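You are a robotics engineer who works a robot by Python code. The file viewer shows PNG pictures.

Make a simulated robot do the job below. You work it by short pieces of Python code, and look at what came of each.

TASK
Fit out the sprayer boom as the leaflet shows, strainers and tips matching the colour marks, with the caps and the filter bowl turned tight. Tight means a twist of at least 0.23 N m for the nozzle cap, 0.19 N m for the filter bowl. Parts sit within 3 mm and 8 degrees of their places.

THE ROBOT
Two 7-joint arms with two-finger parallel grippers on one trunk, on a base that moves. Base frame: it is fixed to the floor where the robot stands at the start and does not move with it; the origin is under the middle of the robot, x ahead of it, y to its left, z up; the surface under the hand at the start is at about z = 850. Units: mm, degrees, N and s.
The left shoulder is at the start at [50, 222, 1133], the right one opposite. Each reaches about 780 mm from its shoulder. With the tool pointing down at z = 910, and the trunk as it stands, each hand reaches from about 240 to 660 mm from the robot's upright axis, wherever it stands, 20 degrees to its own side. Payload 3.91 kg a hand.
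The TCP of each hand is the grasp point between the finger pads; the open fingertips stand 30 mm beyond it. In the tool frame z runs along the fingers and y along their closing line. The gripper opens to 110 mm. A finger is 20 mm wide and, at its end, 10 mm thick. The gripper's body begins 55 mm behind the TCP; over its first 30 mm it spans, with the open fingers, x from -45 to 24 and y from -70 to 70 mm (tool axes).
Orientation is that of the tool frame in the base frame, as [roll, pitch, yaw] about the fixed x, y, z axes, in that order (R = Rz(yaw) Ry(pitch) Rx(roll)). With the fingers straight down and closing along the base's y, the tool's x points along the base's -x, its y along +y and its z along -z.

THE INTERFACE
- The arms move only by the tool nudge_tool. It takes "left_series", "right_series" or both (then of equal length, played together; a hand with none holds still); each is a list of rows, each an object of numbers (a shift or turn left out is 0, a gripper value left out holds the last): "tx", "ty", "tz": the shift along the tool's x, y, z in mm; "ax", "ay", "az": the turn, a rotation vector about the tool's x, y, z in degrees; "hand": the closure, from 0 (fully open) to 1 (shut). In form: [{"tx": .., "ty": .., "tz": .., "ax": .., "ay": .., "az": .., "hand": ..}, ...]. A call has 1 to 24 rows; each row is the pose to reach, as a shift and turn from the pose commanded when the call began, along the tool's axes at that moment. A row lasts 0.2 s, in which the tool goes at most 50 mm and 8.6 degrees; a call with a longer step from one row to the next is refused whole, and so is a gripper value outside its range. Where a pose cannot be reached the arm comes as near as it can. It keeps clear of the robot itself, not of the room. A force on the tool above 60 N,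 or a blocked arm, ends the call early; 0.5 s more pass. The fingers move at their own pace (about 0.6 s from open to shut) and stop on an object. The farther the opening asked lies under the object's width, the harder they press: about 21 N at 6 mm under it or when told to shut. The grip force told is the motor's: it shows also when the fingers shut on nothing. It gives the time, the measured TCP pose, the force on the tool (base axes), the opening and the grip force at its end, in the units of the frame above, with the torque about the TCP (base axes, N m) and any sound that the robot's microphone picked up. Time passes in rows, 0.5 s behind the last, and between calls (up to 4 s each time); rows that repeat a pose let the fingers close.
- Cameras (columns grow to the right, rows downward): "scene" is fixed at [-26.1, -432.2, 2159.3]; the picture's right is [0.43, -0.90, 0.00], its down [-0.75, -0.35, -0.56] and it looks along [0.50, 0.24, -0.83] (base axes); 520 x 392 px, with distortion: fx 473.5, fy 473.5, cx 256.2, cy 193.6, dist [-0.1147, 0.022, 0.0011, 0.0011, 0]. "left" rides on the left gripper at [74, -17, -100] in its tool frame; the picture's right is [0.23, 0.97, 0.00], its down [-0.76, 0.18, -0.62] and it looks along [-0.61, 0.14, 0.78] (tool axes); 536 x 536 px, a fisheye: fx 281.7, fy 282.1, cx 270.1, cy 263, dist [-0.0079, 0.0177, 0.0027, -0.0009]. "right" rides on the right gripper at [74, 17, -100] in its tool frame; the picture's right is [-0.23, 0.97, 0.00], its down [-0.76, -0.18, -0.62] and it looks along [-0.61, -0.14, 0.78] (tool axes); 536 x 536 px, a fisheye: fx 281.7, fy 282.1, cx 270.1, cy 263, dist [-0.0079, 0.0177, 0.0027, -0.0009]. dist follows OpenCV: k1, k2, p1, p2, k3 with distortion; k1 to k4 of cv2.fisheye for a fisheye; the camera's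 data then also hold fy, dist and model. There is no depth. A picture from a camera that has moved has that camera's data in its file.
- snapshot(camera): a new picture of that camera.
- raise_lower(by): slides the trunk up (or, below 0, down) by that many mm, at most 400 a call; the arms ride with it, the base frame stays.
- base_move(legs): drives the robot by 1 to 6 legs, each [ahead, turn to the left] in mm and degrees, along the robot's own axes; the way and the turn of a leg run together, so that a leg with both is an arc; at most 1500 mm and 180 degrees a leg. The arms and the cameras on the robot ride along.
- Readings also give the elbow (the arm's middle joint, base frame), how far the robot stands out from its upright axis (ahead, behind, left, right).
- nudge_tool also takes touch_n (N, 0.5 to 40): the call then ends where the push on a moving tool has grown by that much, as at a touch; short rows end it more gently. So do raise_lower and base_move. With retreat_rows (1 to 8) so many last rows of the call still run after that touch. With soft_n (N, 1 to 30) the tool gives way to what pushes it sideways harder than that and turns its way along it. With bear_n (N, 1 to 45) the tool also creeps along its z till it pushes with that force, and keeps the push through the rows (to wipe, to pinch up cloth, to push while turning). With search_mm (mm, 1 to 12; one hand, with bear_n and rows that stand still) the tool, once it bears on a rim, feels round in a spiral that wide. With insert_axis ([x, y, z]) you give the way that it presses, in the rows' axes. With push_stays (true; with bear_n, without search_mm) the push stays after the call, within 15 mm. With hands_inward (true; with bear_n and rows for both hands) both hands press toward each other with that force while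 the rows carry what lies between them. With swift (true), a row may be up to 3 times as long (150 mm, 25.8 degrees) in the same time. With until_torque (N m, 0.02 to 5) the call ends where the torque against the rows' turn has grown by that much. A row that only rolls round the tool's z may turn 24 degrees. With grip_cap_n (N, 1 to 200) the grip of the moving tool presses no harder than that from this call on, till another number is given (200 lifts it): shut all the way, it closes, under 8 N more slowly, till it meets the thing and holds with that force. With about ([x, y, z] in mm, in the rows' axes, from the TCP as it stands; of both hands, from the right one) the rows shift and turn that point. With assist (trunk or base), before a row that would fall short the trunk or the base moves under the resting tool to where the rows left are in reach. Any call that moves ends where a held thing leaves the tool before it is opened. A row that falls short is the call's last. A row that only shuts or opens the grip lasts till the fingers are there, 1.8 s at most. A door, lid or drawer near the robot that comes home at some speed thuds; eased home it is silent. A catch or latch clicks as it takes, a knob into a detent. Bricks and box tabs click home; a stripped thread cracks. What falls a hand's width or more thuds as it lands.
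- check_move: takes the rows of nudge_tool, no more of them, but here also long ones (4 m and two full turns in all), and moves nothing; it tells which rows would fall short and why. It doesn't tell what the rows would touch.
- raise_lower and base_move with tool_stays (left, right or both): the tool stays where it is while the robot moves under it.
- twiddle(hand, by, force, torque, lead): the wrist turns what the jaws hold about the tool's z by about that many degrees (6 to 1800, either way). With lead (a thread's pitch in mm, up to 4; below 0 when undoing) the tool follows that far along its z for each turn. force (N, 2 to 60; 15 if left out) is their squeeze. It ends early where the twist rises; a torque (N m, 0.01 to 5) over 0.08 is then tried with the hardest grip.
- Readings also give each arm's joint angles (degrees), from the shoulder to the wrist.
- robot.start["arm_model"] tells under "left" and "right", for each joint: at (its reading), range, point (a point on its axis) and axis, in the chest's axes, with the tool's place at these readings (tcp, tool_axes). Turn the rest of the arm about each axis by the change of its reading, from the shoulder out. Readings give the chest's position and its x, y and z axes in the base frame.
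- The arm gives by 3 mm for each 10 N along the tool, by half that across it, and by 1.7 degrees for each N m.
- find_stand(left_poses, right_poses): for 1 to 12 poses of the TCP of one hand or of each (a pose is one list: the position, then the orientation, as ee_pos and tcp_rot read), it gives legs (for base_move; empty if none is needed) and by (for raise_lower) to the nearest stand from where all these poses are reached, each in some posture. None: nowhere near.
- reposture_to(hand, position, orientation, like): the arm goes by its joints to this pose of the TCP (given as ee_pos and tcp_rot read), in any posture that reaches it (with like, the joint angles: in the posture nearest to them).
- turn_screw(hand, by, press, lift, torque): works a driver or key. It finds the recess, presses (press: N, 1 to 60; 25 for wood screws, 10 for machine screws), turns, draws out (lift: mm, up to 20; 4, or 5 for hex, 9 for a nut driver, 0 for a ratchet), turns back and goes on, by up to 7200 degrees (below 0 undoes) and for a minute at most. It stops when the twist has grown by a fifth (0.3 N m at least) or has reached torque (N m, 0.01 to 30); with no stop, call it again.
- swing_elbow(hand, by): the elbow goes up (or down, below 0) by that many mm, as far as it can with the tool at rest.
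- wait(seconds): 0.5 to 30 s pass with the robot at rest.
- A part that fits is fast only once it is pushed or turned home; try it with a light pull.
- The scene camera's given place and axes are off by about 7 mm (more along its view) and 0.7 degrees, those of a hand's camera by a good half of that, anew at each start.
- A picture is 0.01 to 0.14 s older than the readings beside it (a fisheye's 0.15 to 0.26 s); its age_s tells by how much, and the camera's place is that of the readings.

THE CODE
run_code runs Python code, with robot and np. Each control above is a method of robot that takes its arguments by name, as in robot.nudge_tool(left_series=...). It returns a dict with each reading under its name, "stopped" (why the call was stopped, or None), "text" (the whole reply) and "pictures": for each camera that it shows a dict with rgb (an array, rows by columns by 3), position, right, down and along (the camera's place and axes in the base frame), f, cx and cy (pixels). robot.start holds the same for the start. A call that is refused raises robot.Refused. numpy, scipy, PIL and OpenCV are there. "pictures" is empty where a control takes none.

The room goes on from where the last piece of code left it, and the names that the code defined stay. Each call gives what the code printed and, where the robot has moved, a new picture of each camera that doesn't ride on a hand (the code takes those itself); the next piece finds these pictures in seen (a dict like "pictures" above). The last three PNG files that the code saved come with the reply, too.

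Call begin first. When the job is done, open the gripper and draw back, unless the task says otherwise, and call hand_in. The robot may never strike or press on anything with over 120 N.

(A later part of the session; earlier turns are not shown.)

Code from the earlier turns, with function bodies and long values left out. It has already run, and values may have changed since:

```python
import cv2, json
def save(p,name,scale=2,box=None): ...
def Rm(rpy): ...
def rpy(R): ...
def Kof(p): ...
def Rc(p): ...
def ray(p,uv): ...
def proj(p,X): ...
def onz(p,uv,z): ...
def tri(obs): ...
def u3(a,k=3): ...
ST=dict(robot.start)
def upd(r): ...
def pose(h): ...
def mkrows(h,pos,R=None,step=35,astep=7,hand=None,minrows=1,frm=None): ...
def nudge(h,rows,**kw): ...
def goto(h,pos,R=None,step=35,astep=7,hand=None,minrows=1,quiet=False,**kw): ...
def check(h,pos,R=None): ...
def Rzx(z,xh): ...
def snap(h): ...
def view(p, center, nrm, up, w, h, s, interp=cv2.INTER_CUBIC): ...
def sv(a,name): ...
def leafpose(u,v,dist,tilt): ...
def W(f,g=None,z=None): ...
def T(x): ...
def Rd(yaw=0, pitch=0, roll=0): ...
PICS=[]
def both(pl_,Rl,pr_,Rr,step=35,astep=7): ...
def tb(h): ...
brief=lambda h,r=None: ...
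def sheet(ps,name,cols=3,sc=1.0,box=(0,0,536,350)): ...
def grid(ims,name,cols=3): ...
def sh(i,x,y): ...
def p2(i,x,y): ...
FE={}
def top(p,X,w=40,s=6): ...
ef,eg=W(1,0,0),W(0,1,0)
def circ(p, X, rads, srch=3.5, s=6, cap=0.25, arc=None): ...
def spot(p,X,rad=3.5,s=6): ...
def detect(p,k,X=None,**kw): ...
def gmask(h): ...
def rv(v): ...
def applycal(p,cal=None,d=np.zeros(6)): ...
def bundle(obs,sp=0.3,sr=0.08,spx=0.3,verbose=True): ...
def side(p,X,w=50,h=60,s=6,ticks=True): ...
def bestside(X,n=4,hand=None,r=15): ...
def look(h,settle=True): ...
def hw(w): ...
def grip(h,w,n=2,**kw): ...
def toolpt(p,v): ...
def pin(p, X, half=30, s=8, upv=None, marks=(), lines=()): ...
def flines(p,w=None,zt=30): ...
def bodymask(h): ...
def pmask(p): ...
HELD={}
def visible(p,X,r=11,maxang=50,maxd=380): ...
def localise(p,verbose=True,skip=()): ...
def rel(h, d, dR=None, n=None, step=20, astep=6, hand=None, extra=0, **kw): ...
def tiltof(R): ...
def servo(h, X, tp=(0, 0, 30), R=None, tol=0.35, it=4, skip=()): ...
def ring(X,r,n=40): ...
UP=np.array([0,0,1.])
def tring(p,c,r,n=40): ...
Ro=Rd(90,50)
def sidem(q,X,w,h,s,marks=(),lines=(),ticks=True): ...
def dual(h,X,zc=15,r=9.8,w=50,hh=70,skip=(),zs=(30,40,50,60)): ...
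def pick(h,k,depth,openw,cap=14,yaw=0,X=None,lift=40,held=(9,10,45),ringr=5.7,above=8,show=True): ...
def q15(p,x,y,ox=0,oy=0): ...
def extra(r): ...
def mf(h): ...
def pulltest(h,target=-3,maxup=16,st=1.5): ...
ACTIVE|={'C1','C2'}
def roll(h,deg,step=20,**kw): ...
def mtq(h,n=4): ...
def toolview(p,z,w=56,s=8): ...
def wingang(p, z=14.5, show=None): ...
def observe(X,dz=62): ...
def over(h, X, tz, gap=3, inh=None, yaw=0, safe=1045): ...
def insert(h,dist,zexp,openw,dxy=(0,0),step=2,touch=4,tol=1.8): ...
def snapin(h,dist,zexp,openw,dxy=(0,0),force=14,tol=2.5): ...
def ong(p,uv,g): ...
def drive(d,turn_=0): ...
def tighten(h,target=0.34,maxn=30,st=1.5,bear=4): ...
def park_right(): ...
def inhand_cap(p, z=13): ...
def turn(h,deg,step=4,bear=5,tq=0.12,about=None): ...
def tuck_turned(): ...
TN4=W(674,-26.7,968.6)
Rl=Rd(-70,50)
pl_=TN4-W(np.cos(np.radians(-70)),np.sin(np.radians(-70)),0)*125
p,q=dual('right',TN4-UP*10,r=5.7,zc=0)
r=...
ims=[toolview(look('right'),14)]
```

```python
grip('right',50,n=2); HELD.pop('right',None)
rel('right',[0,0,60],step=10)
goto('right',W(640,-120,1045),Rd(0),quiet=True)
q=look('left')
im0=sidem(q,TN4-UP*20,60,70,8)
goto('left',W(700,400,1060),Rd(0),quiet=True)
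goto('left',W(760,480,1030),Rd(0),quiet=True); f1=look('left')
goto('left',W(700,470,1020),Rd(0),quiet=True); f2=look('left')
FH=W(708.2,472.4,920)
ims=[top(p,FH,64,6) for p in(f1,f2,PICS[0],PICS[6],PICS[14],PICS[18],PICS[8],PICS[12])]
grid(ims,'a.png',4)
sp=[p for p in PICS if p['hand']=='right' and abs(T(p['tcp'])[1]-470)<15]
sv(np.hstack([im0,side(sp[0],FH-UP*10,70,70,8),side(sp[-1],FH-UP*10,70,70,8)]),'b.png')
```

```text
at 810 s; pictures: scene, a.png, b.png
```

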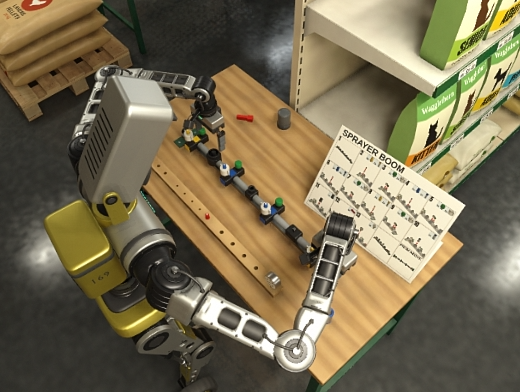

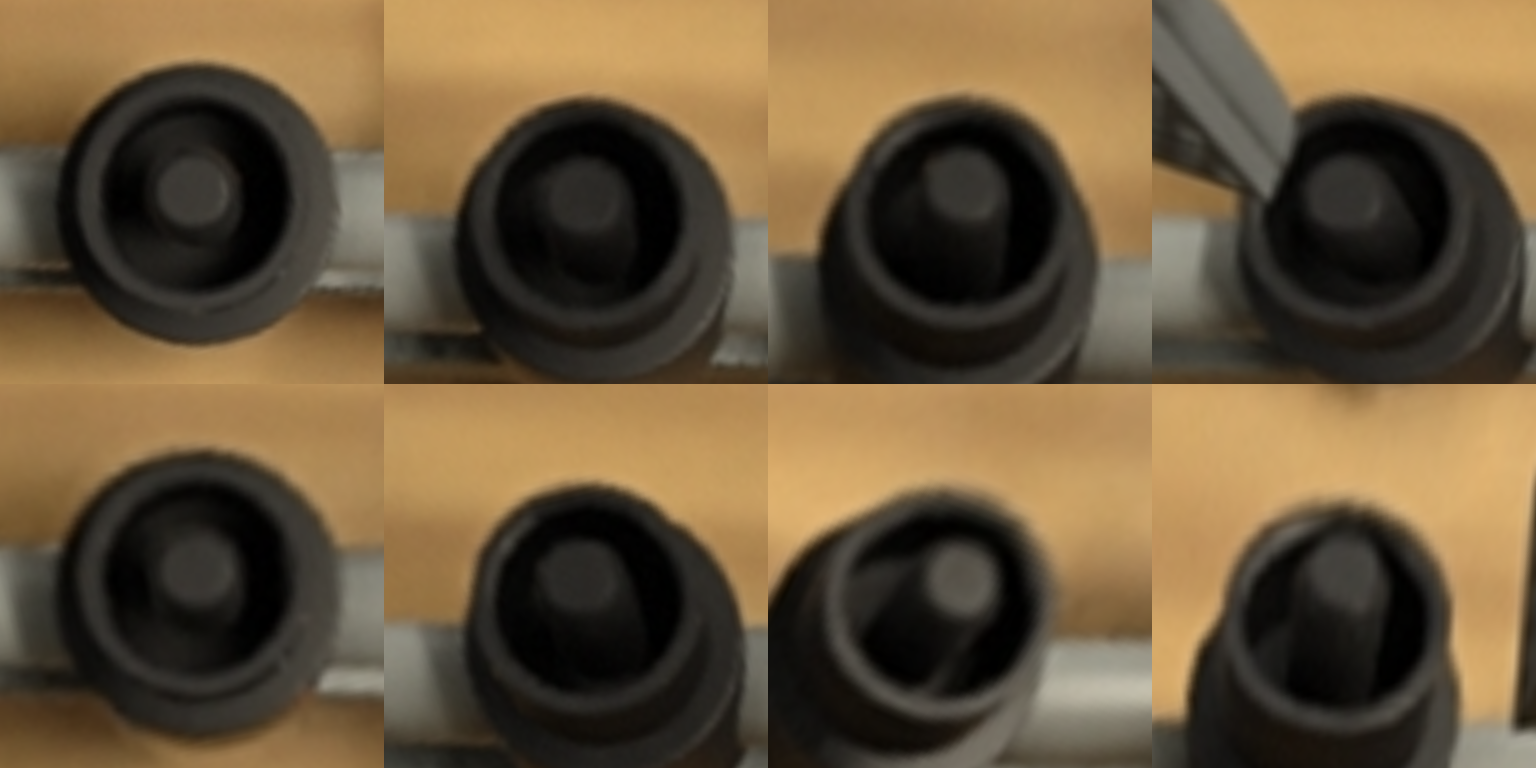

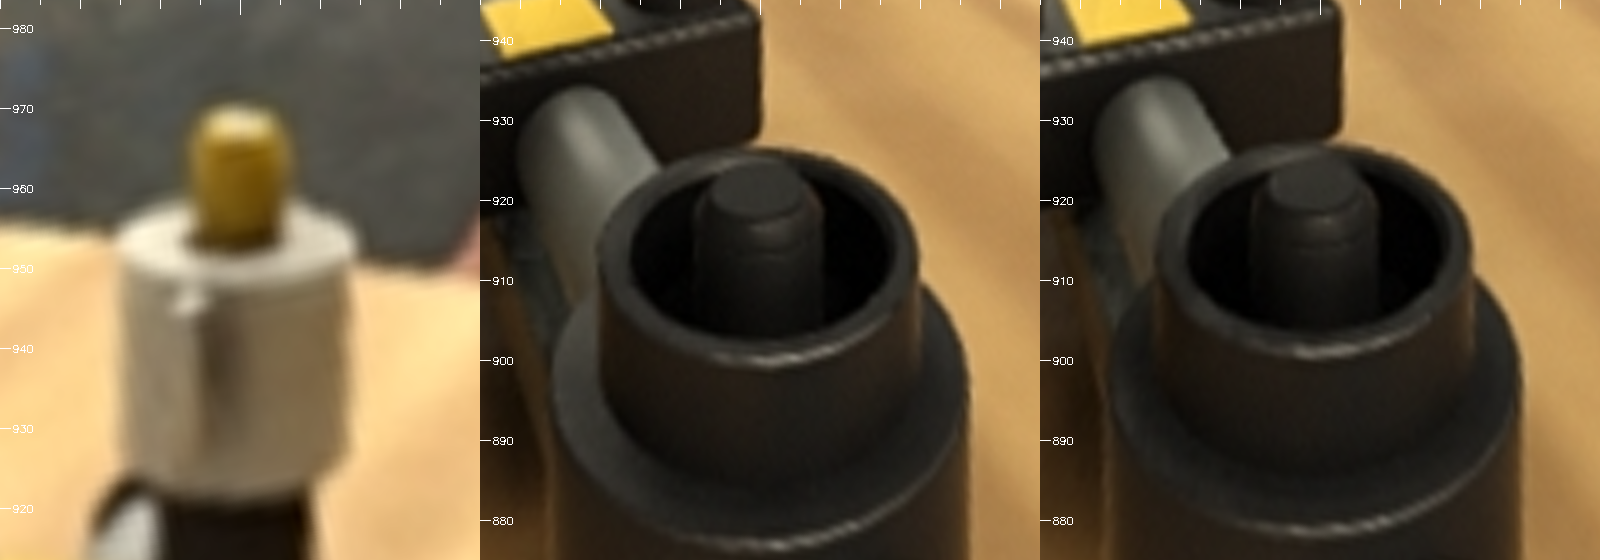

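```python
goto('left',W(680,600,1070),Rd(0),quiet=True)
ACTIVE.add('F')
goto('right',W(592,-180,1020),Rd(0),hand=hw(46),quiet=True)
inh=pick('right','F',20,46,cap=12,held=(15,10,70),ringr=14,above=10)
```

```text
servo 0 n 1 err [ 0.58 -1.07 -0.39] ang 0.59 read-tcp [ 0.46 -1.14  0.48]
 servo 1 n 1 err [-0.05  0.24 -0.37] ang 0.38 read-tcp [ 2.14 -1.78  0.09]
no features
in hand [ 0.51 -0.43 10.03]
right t 820.4 T [ 592.95 -181.45  919.1 ] yaw/pitch/roll [ 0.5  0.1 -0.1] F [ 0.81 -0.85 -0.7 ] Tq [-0.01 -0.01 -0.02] w 27.0 gf 12.5 stop None
right t 822.1 T [ 593.34 -181.6   958.5 ] yaw/pitch/roll [ 0.5  0.2 -0.1] F [ 0.34 -1.27  0.2 ] Tq [0.   0.02 0.03] w 27.0 gf 12.5 stop None
no features
at 823 s; pictures: scene, b.png
```

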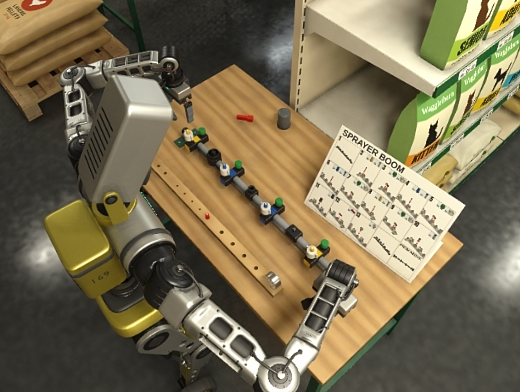

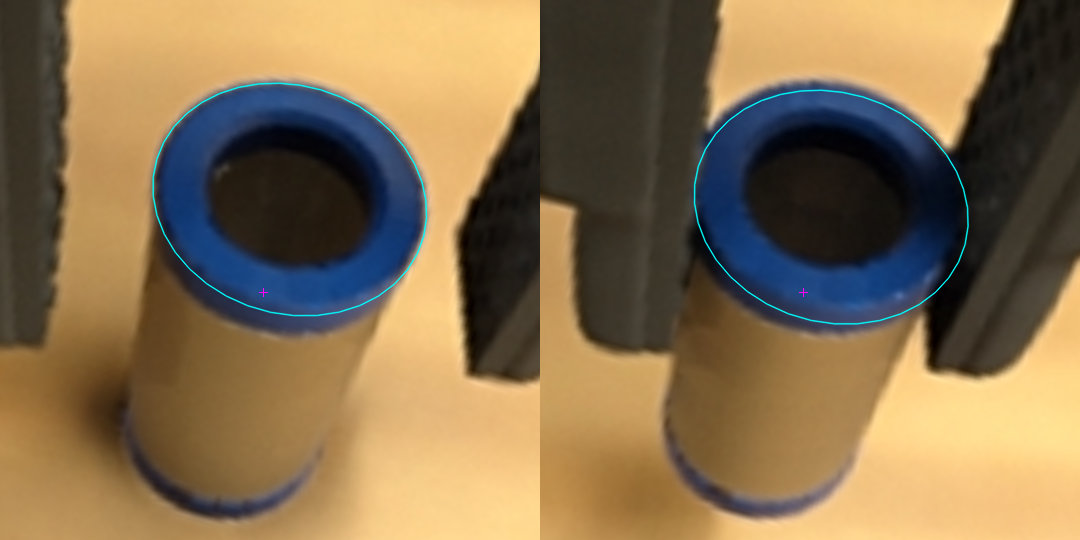

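```python
rel('right',[0,0,115],step=25)
goto('right',W(620,60,1075),Rd(0),quiet=True)
drive(0,24); tb('left')
FH=W(708.2,472.4,921)
print(check('right',FH+UP*150,Rd(0)),check('right',FH+UP*45,Rd(0)))
```

```text
axis [242.43 258.19   0.  ] heading 17.5
left t 827.6 T [ 504.96  745.36 1068.  ] yaw/pitch/roll [23.7  0.2 -0. ] F [ 0.45 -0.02 -0.3 ] Tq [0.04 0.01 0.01] w 109.9 gf 0.0 stop None
every row is in reach every row is in reach
at 828 s; pictures: scene
```

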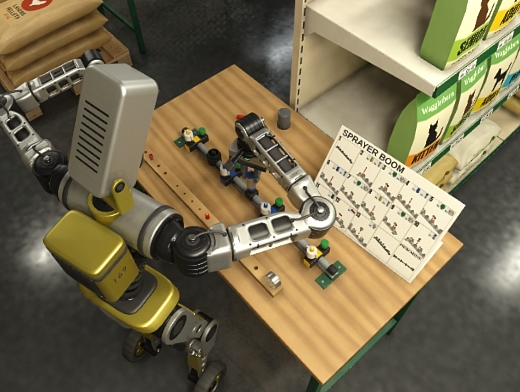

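```python
goto('right',FH+UP*150,Rd(0),quiet=True)
goto('right',FH+UP*95,Rd(0),step=15,quiet=True); p0_=localise(look('right'))
goto('right',FH+UP*76,Rd(0),step=8)
p=localise(look('right'))
def toolview2(p,z,rs=(),w=60,s=9):
    im=toolview(p,z,w,s); c=int(w*s/2)
    for r in rs: cv2.circle(im,(c,c),int(r*s),(0,255,255),1,cv2.LINE_AA)
    return im
grid([toolview2(p0_,p0_['tcp2'][2]-914.5,(19.7,16.2)),toolview2(p,p['tcp2'][2]-914.5,(19.7,16.2)),toolview2(p,68,(14,))],'a.png',3)
print(T(toolpt(p,[0,0,68])[0]-FH))
```

```text
loc ['GP', 'T5'] d [ 0.77 -0.22 -0.23  0.   -0.03  0.06] rms 0.07 tcp [ 708.56  472.82 1015.75] read-tcp [-0.55 -0.    0.45]
right t 832.3 T [708.61 472.43 997.4 ] yaw/pitch/roll [ 0.2 -0.3 -0.1] F [0.54 0.02 0.3 ] Tq [-0.02 -0.02  0.01] w 27.0 gf 12.8 stop None
 loc ['GP'] d [-0.2   0.46 -0.56  0.04 -0.01 -0.02] rms 0.10 tcp [708.9  473.88 997.16] read-tcp [-0.16 -1.49  0.04]
[0.28 1.27 8.16]
at 833 s; pictures: scene, a.png
```

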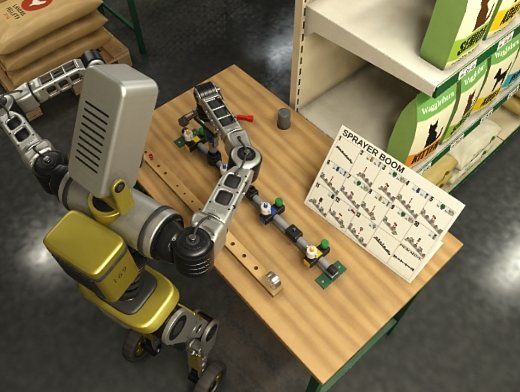

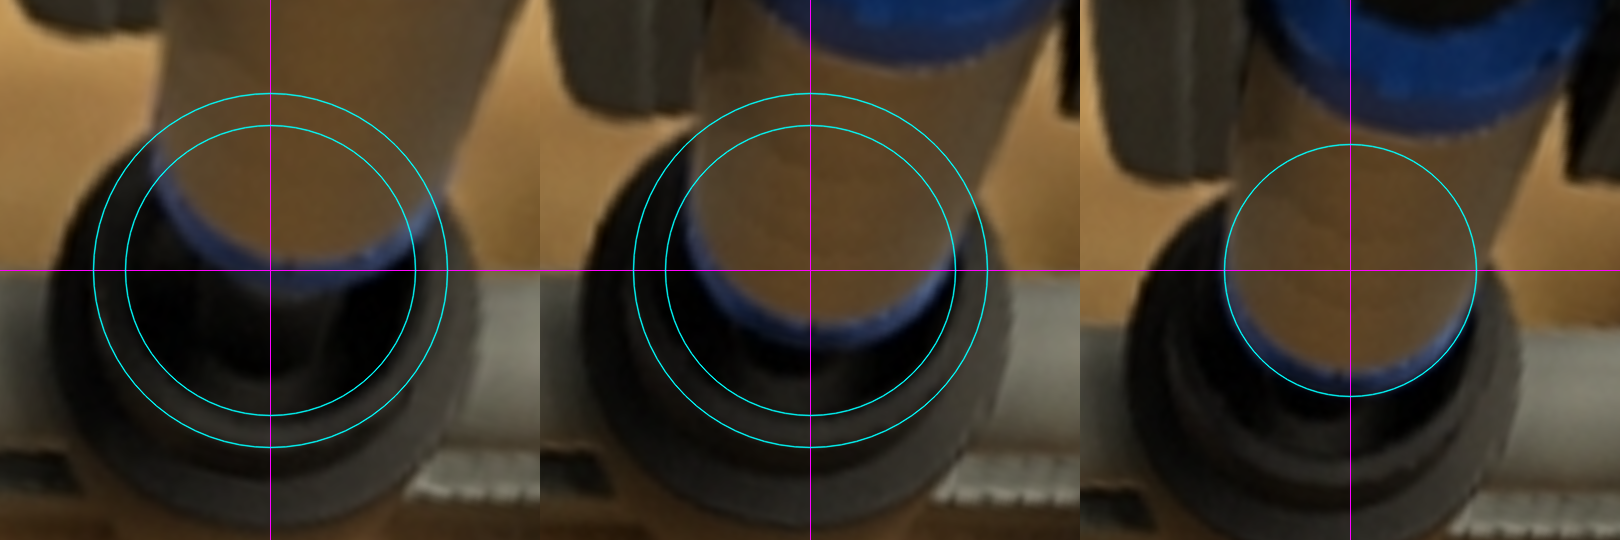

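```python
r=rel('right',[-0.3,-0.4,-24],step=2,touch_n=3);tb('right')
if not r['stopped']: r=rel('right',[0,0,-18],step=1,touch_n=3);tb('right')
p=look('right'); sv(pin(p,FH,45,8),'a.png')
```

```text
right t 835.7 T [708.73 470.19 974.1 ] yaw/pitch/roll [-0.1 -0.3 -0.2] F [-0.46 -0.2   0.1 ] Tq [ 0.01 -0.01 -0.04] w 27.0 gf 12.2 stop None
right t 837.4 T [707.44 471.37 970.4 ] yaw/pitch/roll [ 0.  -0.3 -0.2] F [1.15 0.62 0.3 ] Tq [ 0.04 -0.02  0.02] w 27.0 gf 12.8 stop stopped in row 6 (right hand): the force on the tool changed by as much as was asked; the commanded pose now lies on the row's line, as far along as the tool got
at 838 s; pictures: scene, a.png
```

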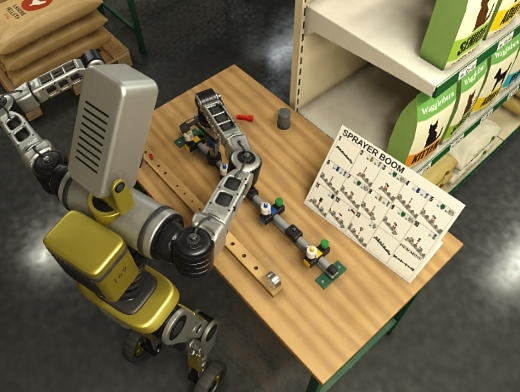

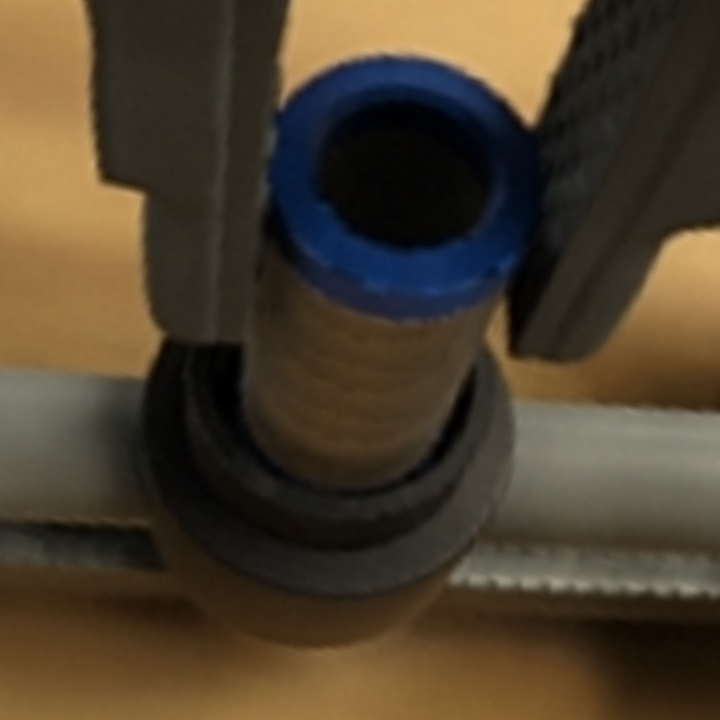

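```python
r=nudge('right',[{'tz':0}]*10,bear_n=9);tb('right');extra(r)
p2_=look('right'); grid([pin(p,FH,45,7),pin(p2_,FH,45,7)],'a.png',2)
```

```text
right t 840.0 T [707.75 471.18 970.3 ] yaw/pitch/roll [ 0.1 -0.3  0.1] F [-2.52 -0.24  9.6 ] Tq [0.05 0.03 0.02] w 27.0 gf 12.4 stop None
at 841 s; pictures: scene, a.png
```

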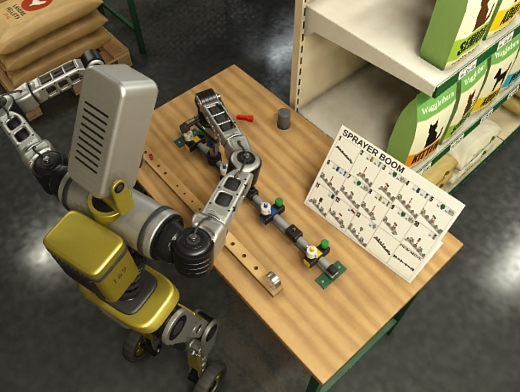

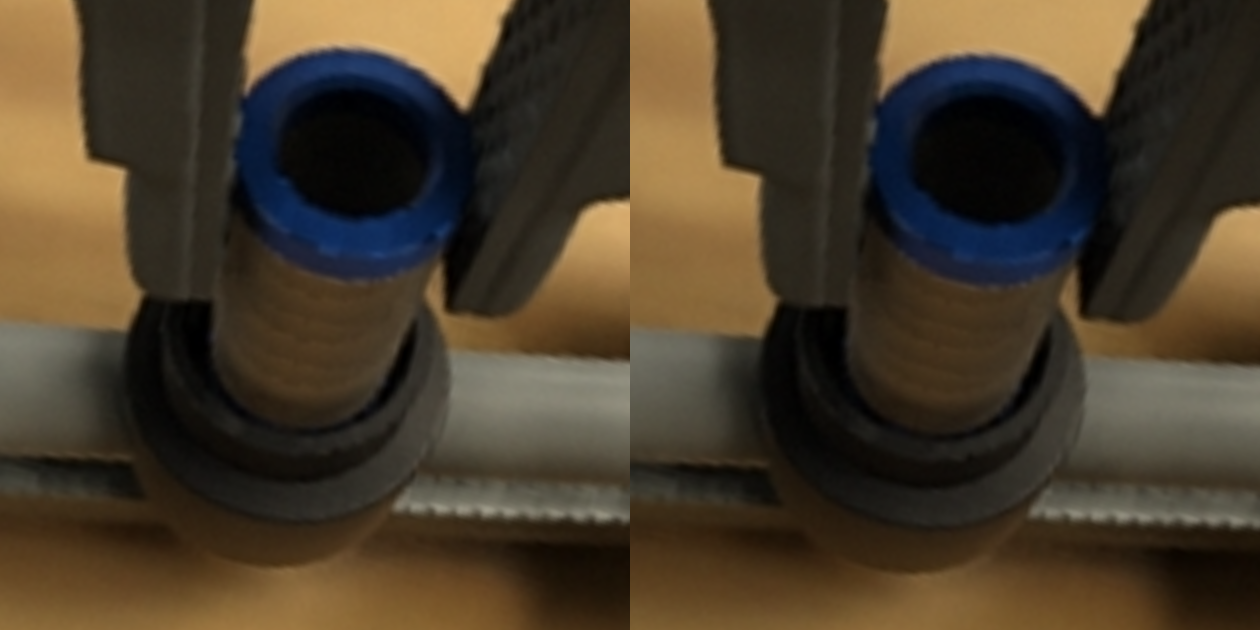

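```python
rel('right',[0,0,4],n=3,extra=2); print(mf('right'))
grip('right',46,n=2); HELD.pop('right',None)
rel('right',[0,0,70],step=10)
p=look('right'); 
goto('right',W(690,330,1050),Ro,quiet=True,hand=0)
q=look('right')
sv(np.hstack([pin(p,FH+UP*20,50,7),sidem(q,FH+UP*10,70,100,7,lines=[ring(FH+UP*39,14),ring(FH-UP*6.5,19.7)])]),'a.png')
```

```text
[-1.64  1.64  1.45]
at 849 s; pictures: scene, a.png
```

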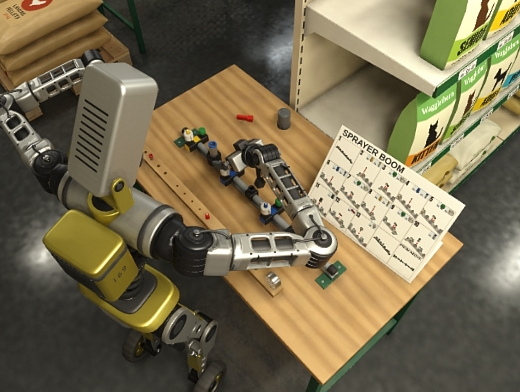

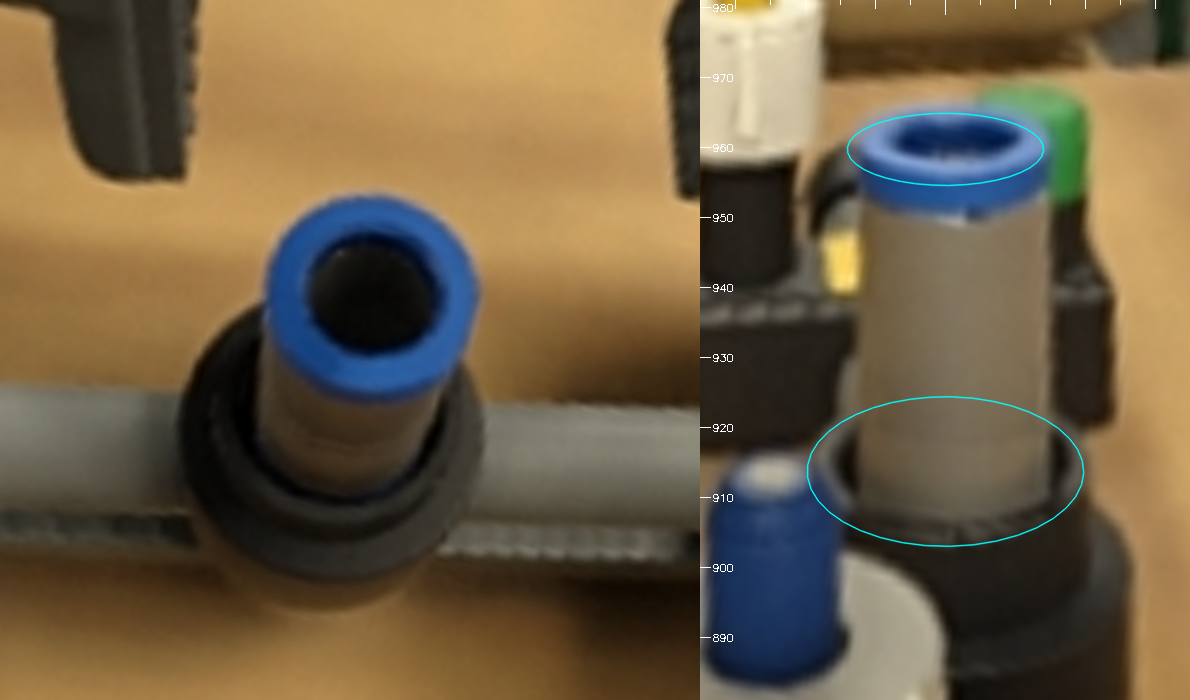

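```python
goto('right',W(600,150,1080),Rd(100,50),quiet=True)
goto('left',W(560,680,1080),Rd(20),quiet=True)
drive(0,-17); drive(68); tb('left'); tb('right')
goto('left',W(760,560,1080),Rd(10),quiet=True)
drive(0,-13)
goto('left',W(900,450,1040),Rd(0,15),quiet=True); b1=look('left')
goto('left',W(960,440,1000),Rd(0,25),quiet=True); b2=look('left')
goto('left',W(930,560,990),Rd(-20,10),quiet=True); b3=look('left'); tb('left')
goto('left',W(950,540,960),Rd(35,0),quiet=True); b4=look('left'); tb('left')
sheet([b1,b2,b3,b4],'a.png',2,1.5)
```

```text
axis [243.27 259.98   0.  ] heading 0.6999999999999993
axis [313.9  258.45   0.  ] heading 0.5
left t 854.2 T [ 734.58  573.4  1079.2 ] yaw/pitch/roll [3.2 0.1 0.1] F [-0.09 -0.04 -0.2 ] Tq [-0.01 -0.01  0.04] w 109.9 gf 0.1 stop None
right t 854.2 T [ 623.18   53.32 1081.6 ] yaw/pitch/roll [82.9 49.9  0.3] F [0.05 0.13 0.3 ] Tq [-0.01 -0.04  0.02] w 109.5 gf 0.1 stop None
axis [318.2  260.35   0.  ] heading -12.499999999999996
left t 861.0 T [931.   552.05 991.9 ] yaw/pitch/roll [-18.5  11.4   0.4] F [ 0.83  0.59 -0.3 ] Tq [-0.01  0.03 -0.03] w 109.9 gf 0.0 stop None
left t 863.7 T [949.56 539.69 960.7 ] yaw/pitch/roll [34.9  0.1  0.1] F [ 0.05 -0.85  0.3 ] Tq [ 0.   -0.01 -0.02] w 109.9 gf 0.0 stop None
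at 864 s; pictures: scene, a.png
```

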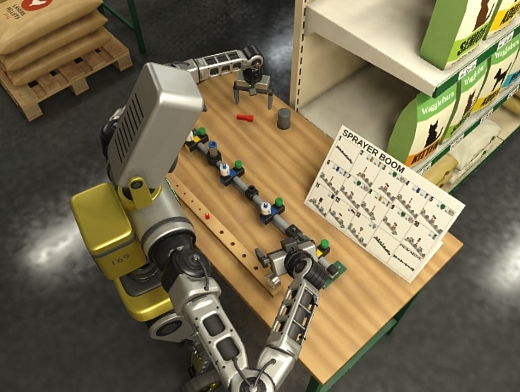

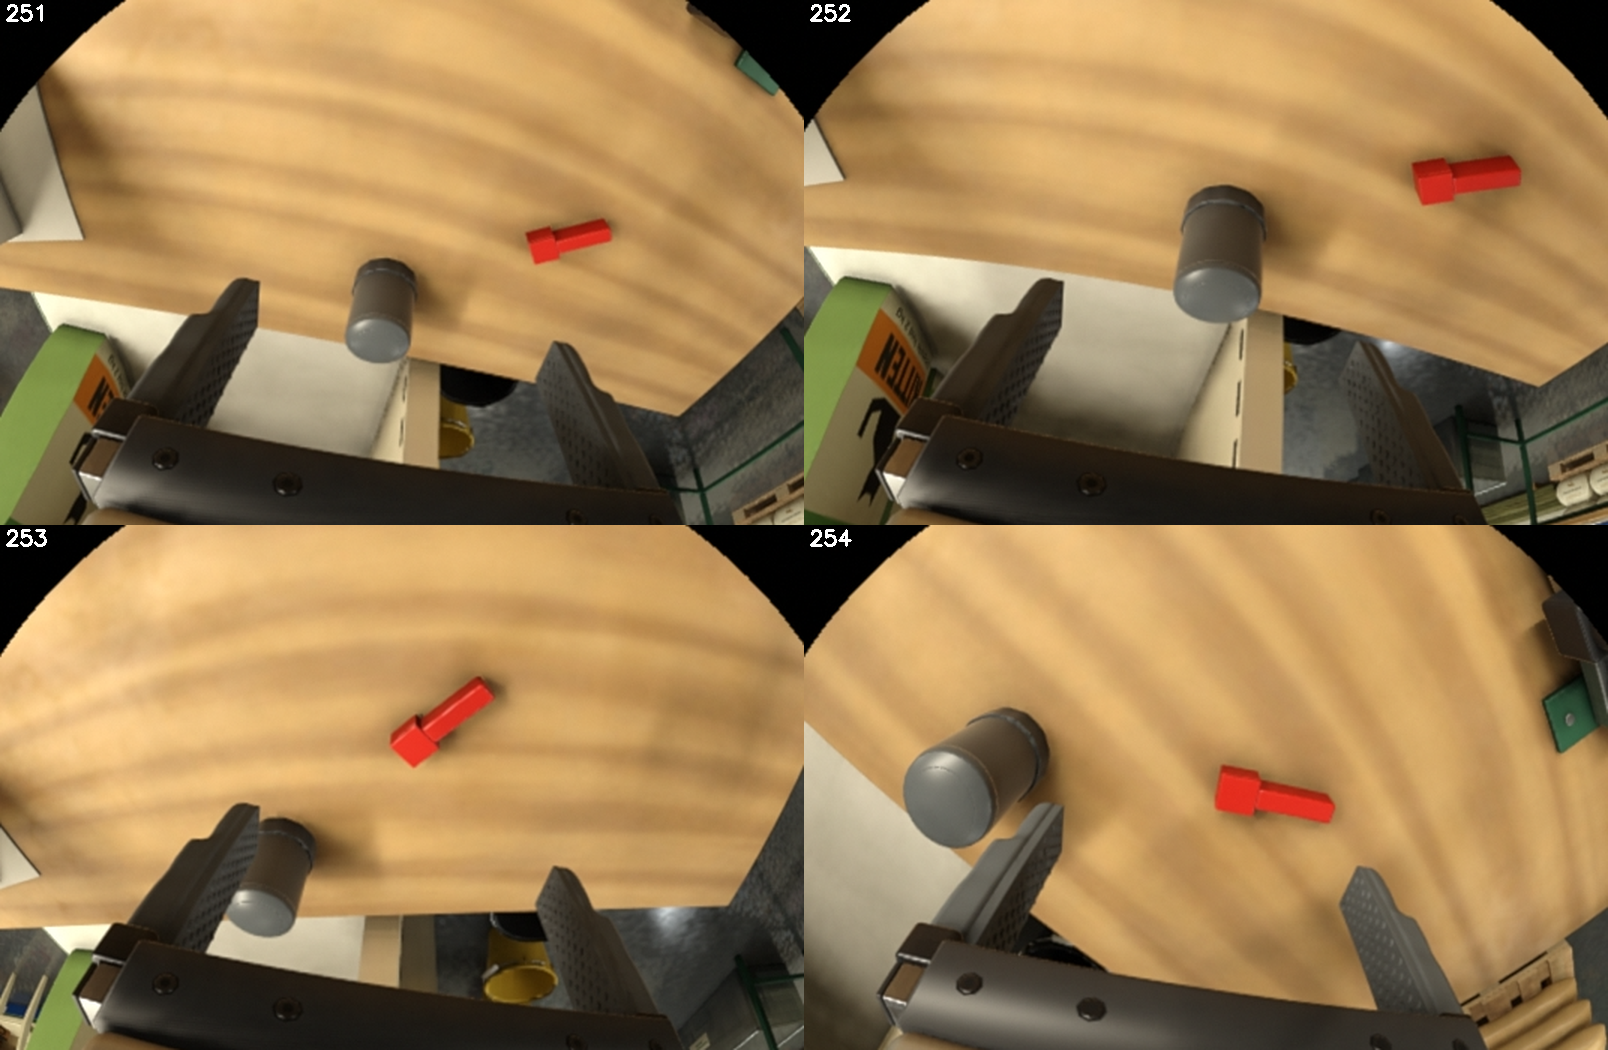

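```python
X,e=tri([q15(b1,378,340),q15(b2,1217,294,804),q15(b3,262,912,0,525),q15(b4,948,798,804,525)]);print(T(X),e)
ob=[];ims=[]
for p in(b1,b2,b3,b4):
    Xn,sc,_=circ(p,X,[(22.3,0,1)],srch=4); ob.append((p,proj(p,Xn)[0])); print(T(Xn),sc)
X,e=tri(ob);print(T(X),e); FE['BOWL']=X
grid([sidem(p,X-UP*30,80,110,5,lines=[ring(X,22.3),ring(np.r_[X[:2],851],25)]) for p in(b1,b2,b3,b4)],'a.png',4)
print(check('left',X+UP*50,Rd(10)),check('left',X-UP*3,Rd(10)))
```

```text
[1018.96  447.49  913.21] [array([-0.2, -0.2]), array([ 0.4, -0.8]), array([-0.8, -0.3]), array([-0.3,  2.2])]
[1021.3   446.99  913.21] 0.8546445837826732
[1023.01  446.49  913.21] 0.8234223666539554
[1022.42  445.24  913.21] 1.0439611001963014
[1020.55  447.53  913.21] 0.9481668430510758
[1020.05  446.86  914.85] [array([-0.1,  0.3]), array([ 1.1, -0.6]), array([ 0.2, -0.4]), array([-1.7, -0.1])]
left hand would fall short: row 4, 5, 6 (row 4: the arm is stretched; short by 5.0 mm and 1.0 degrees; no clear posture reaches the last pose from here; it does with the base 100.0 mm ahead and 0.0 to the left; it does with the tool turned by [-7.0, -29.0, 0.0] degrees about the base axes; with assist the robot looks for a place from which the rows are in reach) left hand would fall short: row 4, 5, 6 (row 4: the arm is stretched; short by 13.0 mm and 3.0 degrees; no clear posture reaches the last pose from here; it does with the base 100.0 mm ahead and 0.0 to the left; it does with the tool turned by [-7.0, -29.0, 0.0] degrees about the base axes; with assist the robot looks for a place from which the rows are in reach)
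at 864 s; pictures: scene, a.png
```

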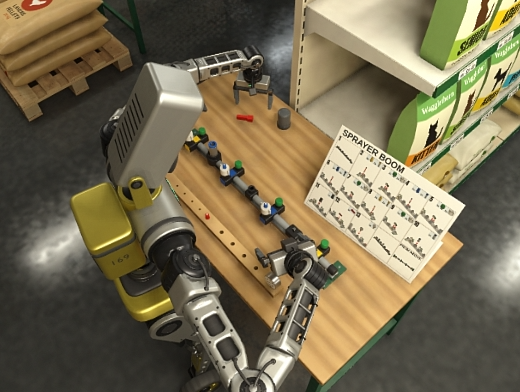

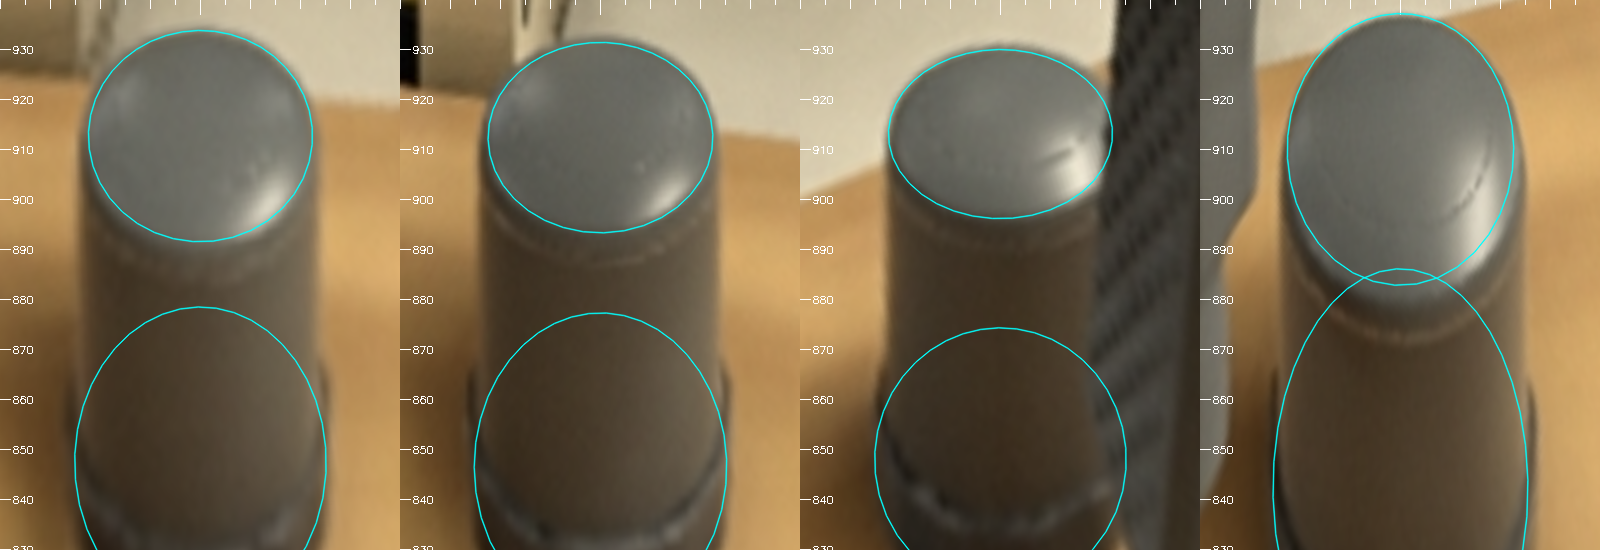

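```python
R3=Rd(0,22); G=np.r_[FE['BOWL'][:2],893]; tp=np.array([0,0,12.])
print(check('left',G-R3@tp,R3))
goto('left',W(950,500,1020),Rd(15,10),quiet=True)
goto('left',G-R3@tp+UP*75,R3,hand=hw(72),step=20)
r=goto('left',G-R3@tp,R3,step=5,touch_n=4)
p=look('left'); im1=pin(p,G,55,5,marks=[toolpt(p,tp)],lines=[ring(FE['BOWL'],22.3)])
if not r['stopped']:
    grip('left',0,n=3,grip_cap_n=200); tb('left'); zgrip=ST['left_ee_pos'][2]
    rel('left',[0,0,25],step=8); tb('left')
    p=look('left'); grid([im1,pin(p,toolpt(p,tp)[0],55,5)],'a.png',2)
```

```text
every row is in reach
left t 866.3 T [1014.26  446.03  978.7 ] yaw/pitch/roll [-0.2 21.6  0.1] F [ 0.15 -0.59  0.3 ] Tq [-0.01 -0.01 -0.03] w 71.9 gf 0.0 stop None
left t 869.7 T [1017.17  446.11  904.4 ] yaw/pitch/roll [-0.1 22.4 -0. ] F [ 0.27  0.12 -0.5 ] Tq [-0.01  0.02  0.  ] w 71.9 gf 0.0 stop None
left t 871.2 T [1017.11  445.76  904.8 ] yaw/pitch/roll [-0.1 22.4 -0.1] F [-0.37 -0.16  1.  ] Tq [-0.04 -0.03  0.02] w 46.8 gf 21.3 stop None
left t 872.4 T [1016.9   445.01  930.3 ] yaw/pitch/roll [-0.1 22.4 -0.1] F [ 0.41  0.07 -1.1 ] Tq [0.02 0.01 0.01] w 46.9 gf 20.8 stop None
at 873 s; pictures: scene, a.png
```

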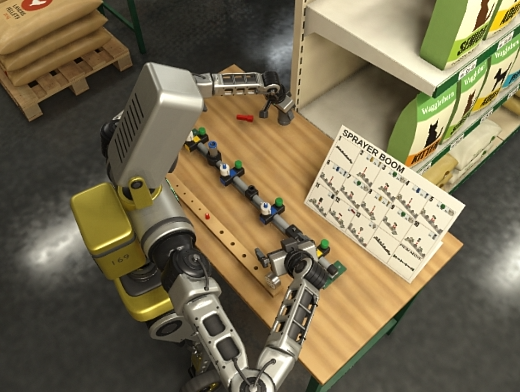

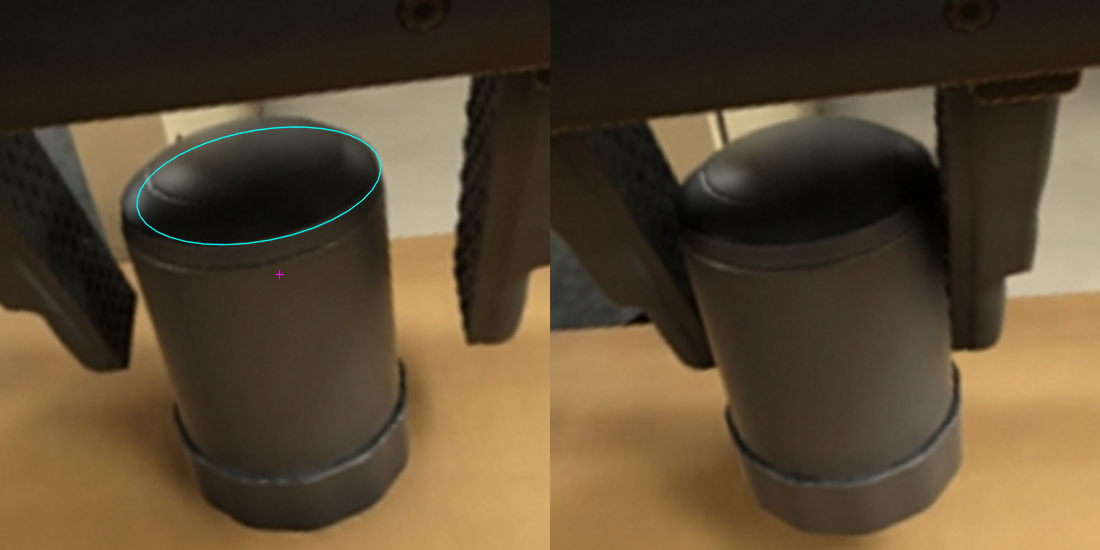

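```python
rel('left',[-95,-20,0],step=20)
r=rel('left',[0,0,-17],step=5,touch_n=3)
r=rel('left',[0,0,-13],step=1,touch_n=3); tb('left')
if abs(ST['left_ee_pos'][2]-zgrip)<2.5:
    grip('left',72,n=2)
    Xc=pose('left')[0]+pose('left')[1]@tp; Xc[2]=914.85
    rel('left',[0,0,75],step=12)
    goto('left',Xc+UP*75+ef*50,Rd(0),step=20,quiet=True); p1=look('left')
    goto('left',Xc+UP*50,Rd(0),step=20); p=look('left'); ims=[]
    for pp in(p1,p):
        Xn,sc,vis=circ(pp,Xc-UP*3,[(23.6,0,1)],srch=5); print(T(Xc),T(Xn),sc); ims.append(pin(pp,Xn-UP*15,50,6,lines=[ring(Xn,23.6),ring(np.r_[Xn[:2],851],25.5)]))
    grid(ims,'a.png',2)
```

```text
left t 878.2 T [922.06 425.37 904.3 ] yaw/pitch/roll [-0.1 22.4 -0.1] F [-0.18 -0.08  0.4 ] Tq [-0.02 -0.01  0.05] w 46.9 gf 20.7 stop stopped in row 12 (left hand): the force on the tool changed by as much as was asked; the commanded pose now lies on the row's line, as far along as the tool got
left t 883.5 T [926.18 426.42 964.3 ] yaw/pitch/roll [ 0.1 -0.2  0.1] F [-0.83  0.4   0.4 ] Tq [0.04 0.01 0.03] w 71.8 gf 0.1 stop None
[926.62 426.1  914.85] [922.54 425.85 911.85] 1.119082058357875
[926.62 426.1  914.85] [924.41 426.39 911.85] 1.3594044802415646
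at 884 s; pictures: scene, a.png
```

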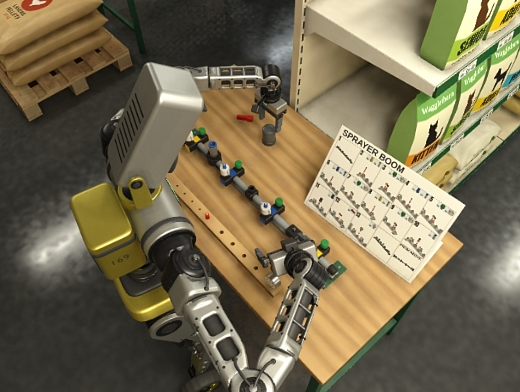

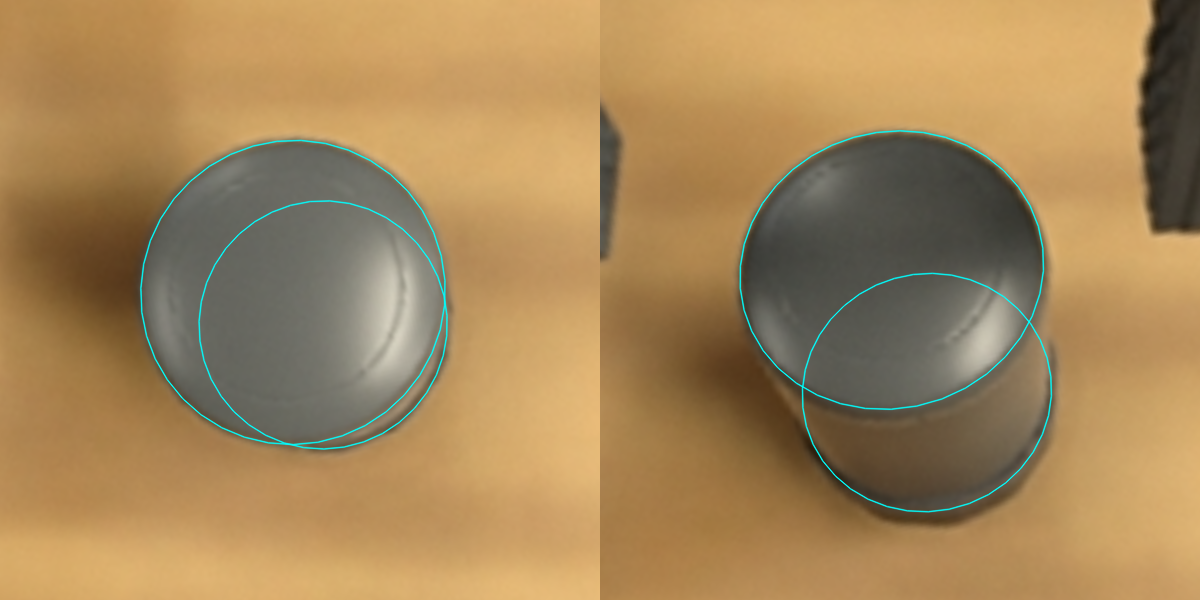

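```python
XB=W(922.5,426,915)
goto('left',XB+UP*50,Rd(90),quiet=True)
r=goto('left',XB-UP*5,Rd(90),step=6,touch_n=4)
grip('left',0,n=3,grip_cap_n=8); tb('left')
grip('left',68,n=2)
r=roll('left',-90,step=12); extra(r); tb('left')
grip('left',0,n=3,grip_cap_n=200); tb('left'); zB=ST['left_ee_pos'][2]-851
HELD['left']=(27,-8,60)
rel('left',[0,0,30],step=8); tb('left')
p=look('left'); grid([toolview2(p,zB,(25.5,),80,7),toolview2(p,-2,(23.6,),80,7)],'a.png',2); print(zB)
```

```text
left t 889.7 T [922.32 426.25 909.9 ] yaw/pitch/roll [90.1 -0.1 -0.1] F [ 0.25 -0.33  0.4 ] Tq [-0.03 -0.01  0.02] w 71.8 gf 0.1 stop None
left t 891.9 T [922.34 426.47 909.8 ] yaw/pitch/roll [90.1 -0.1 -0.1] F [0.41 1.05 1.2 ] Tq [0.   0.   0.03] w 47.1 gf 6.7 stop None
left t 894.7 T [922.54 426.01 910.2 ] yaw/pitch/roll [-179.8   -0.     0. ] F [ 1.08  0.04 -0.1 ] Tq [-0.   -0.02 -0.05] w 68.0 gf 0.2 stop None
left t 895.6 T [922.67 425.96 910.1 ] yaw/pitch/roll [179.7  -0.    0.1] F [0.47 0.43 0.  ] Tq [ 0.02 -0.02  0.01] w 46.7 gf 21.2 stop None
left t 896.8 T [921.78 424.26 939.6 ] yaw/pitch/roll [179.6  -0.    0.1] F [ 0.26  0.66 -1.5 ] Tq [ 0.02 -0.01  0.01] w 46.7 gf 21.9 stop None
59.10000000000002
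at 897 s; pictures: scene, a.png
```

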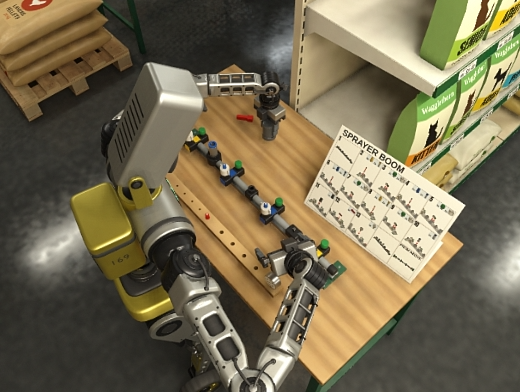

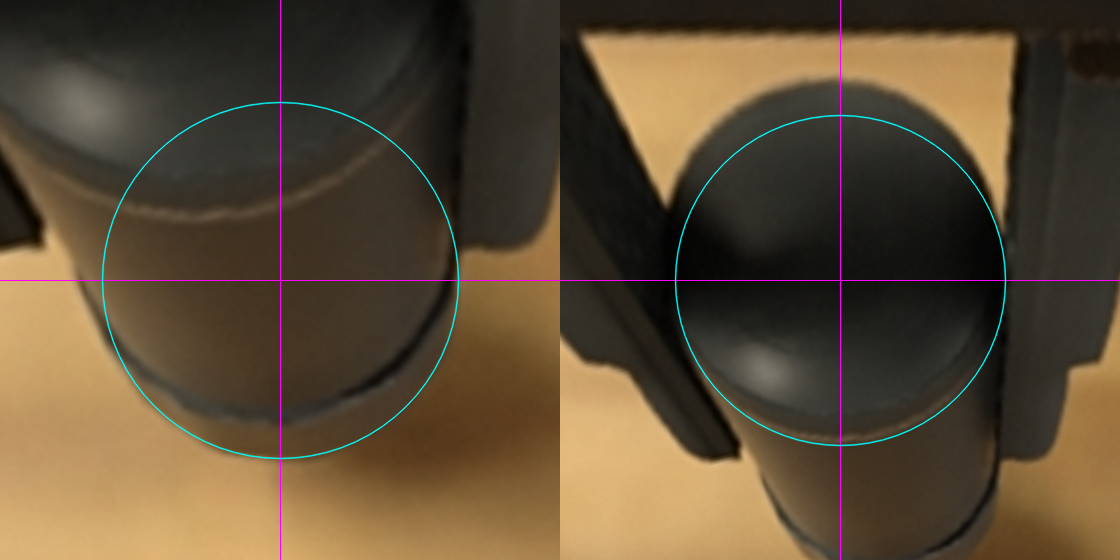

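```python
rel('left',[0,0,120],step=25)
goto('left',np.r_[FH[:2],1060],Rd(180),quiet=True)
goto('left',np.r_[FH[:2],1028],Rd(180),step=8)
goto('right',W(660,200,1070),Ro,quiet=True)
goto('right',W(700,345,1035),Ro)
p=localise(look('left')); q=look('right',False)
m=[toolpt(p,[[0,0,z] for z in(30,40,50,60)])]
sv(np.hstack([sidem(q,FH+UP*30,80,100,7,marks=m,lines=[ring(FH+UP*40,14)]),toolview2(p,p['tcp2'][2]-902.3,(25.8,),100,7)]),'a.png')
print(T(toolpt(p,[0,0,59])[0]-FH),tiltof(p['R2']),ST['left_joint angles'])
```

```text
left t 901.8 T [ 707.35  475.05 1027.5 ] yaw/pitch/roll [-179.7   -0.2   -0.1] F [-0.17  0.14 -1.1 ] Tq [-0.03  0.02 -0.02] w 46.7 gf 20.7 stop None
right t 905.2 T [ 700.12  344.75 1034.6 ] yaw/pitch/roll [89.9 50.   0.2] F [ 0.4  -0.15  0.  ] Tq [-0.01 -0.02 -0.03] w 109.5 gf 0.0 stop None
 loc ['GP', 'S3'] d [ 0.01 -0.45 -0.85 -0.05 -0.02  0.01] rms 0.15 tcp [ 707.57  474.32 1028.06] read-tcp [-0.09  0.67 -0.56]
[-0.49  2.11 48.06] [-179.83   -0.13   -0.19] [76.2, 75.0, -73.8, 127.1, -91.4, 94.4, 64.1]
at 906 s; pictures: scene, a.png
```

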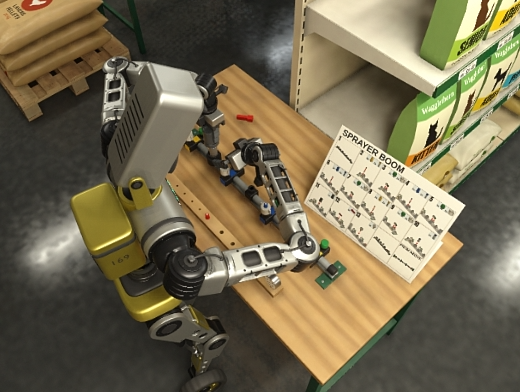

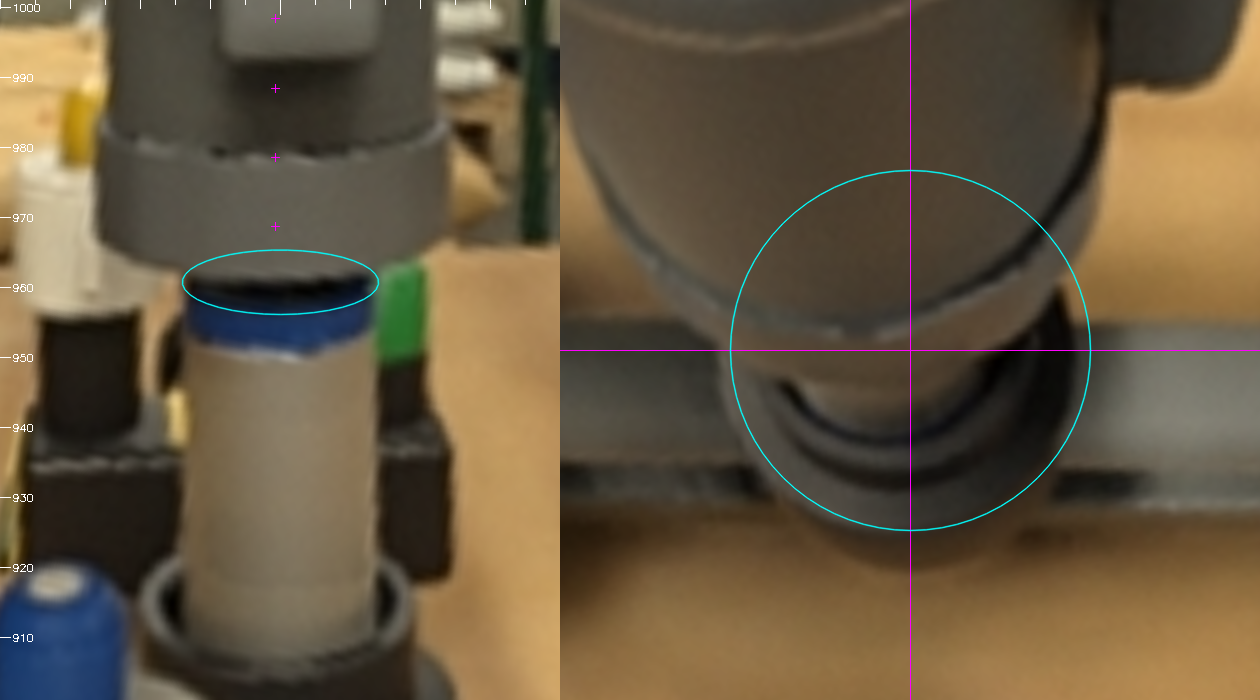

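```python
rel('left',[0.4,-2.0,-4],n=2,touch_n=3)
r=rel('left',[0,0,-46],step=3,touch_n=3); tb('left')
def bowlview():
    p=localise(look('left')); q=look('right',False)
    m=[toolpt(p,[[0,0,z] for z in(30,40,50,60)])]
    sv(np.hstack([sidem(q,FH,80,70,10,marks=m),toolview2(p,p['tcp2'][2]-902.3,(25.8,),70,10)]),'a.png')
    print(T(toolpt(p,[0,0,59])[0]-FH),tiltof(p['R2']))
bowlview()
```

```text
left t 909.9 T [708.66 472.56 978.  ] yaw/pitch/roll [-179.7   -0.2   -0.2] F [ 0.74 -0.44 -0.5 ] Tq [-0.02 -0.05  0.03] w 46.7 gf 21.5 stop None
 loc ['GP'] d [-0.92  0.43  0.45 -0.02  0.03 -0.06] rms 0.17 tcp [707.94 471.81 977.52] read-tcp [0.67 0.62 0.68]
[ 0.02 -0.43 -2.48] [-179.82   -0.27   -0.15]
at 910 s; pictures: scene, a.png
```

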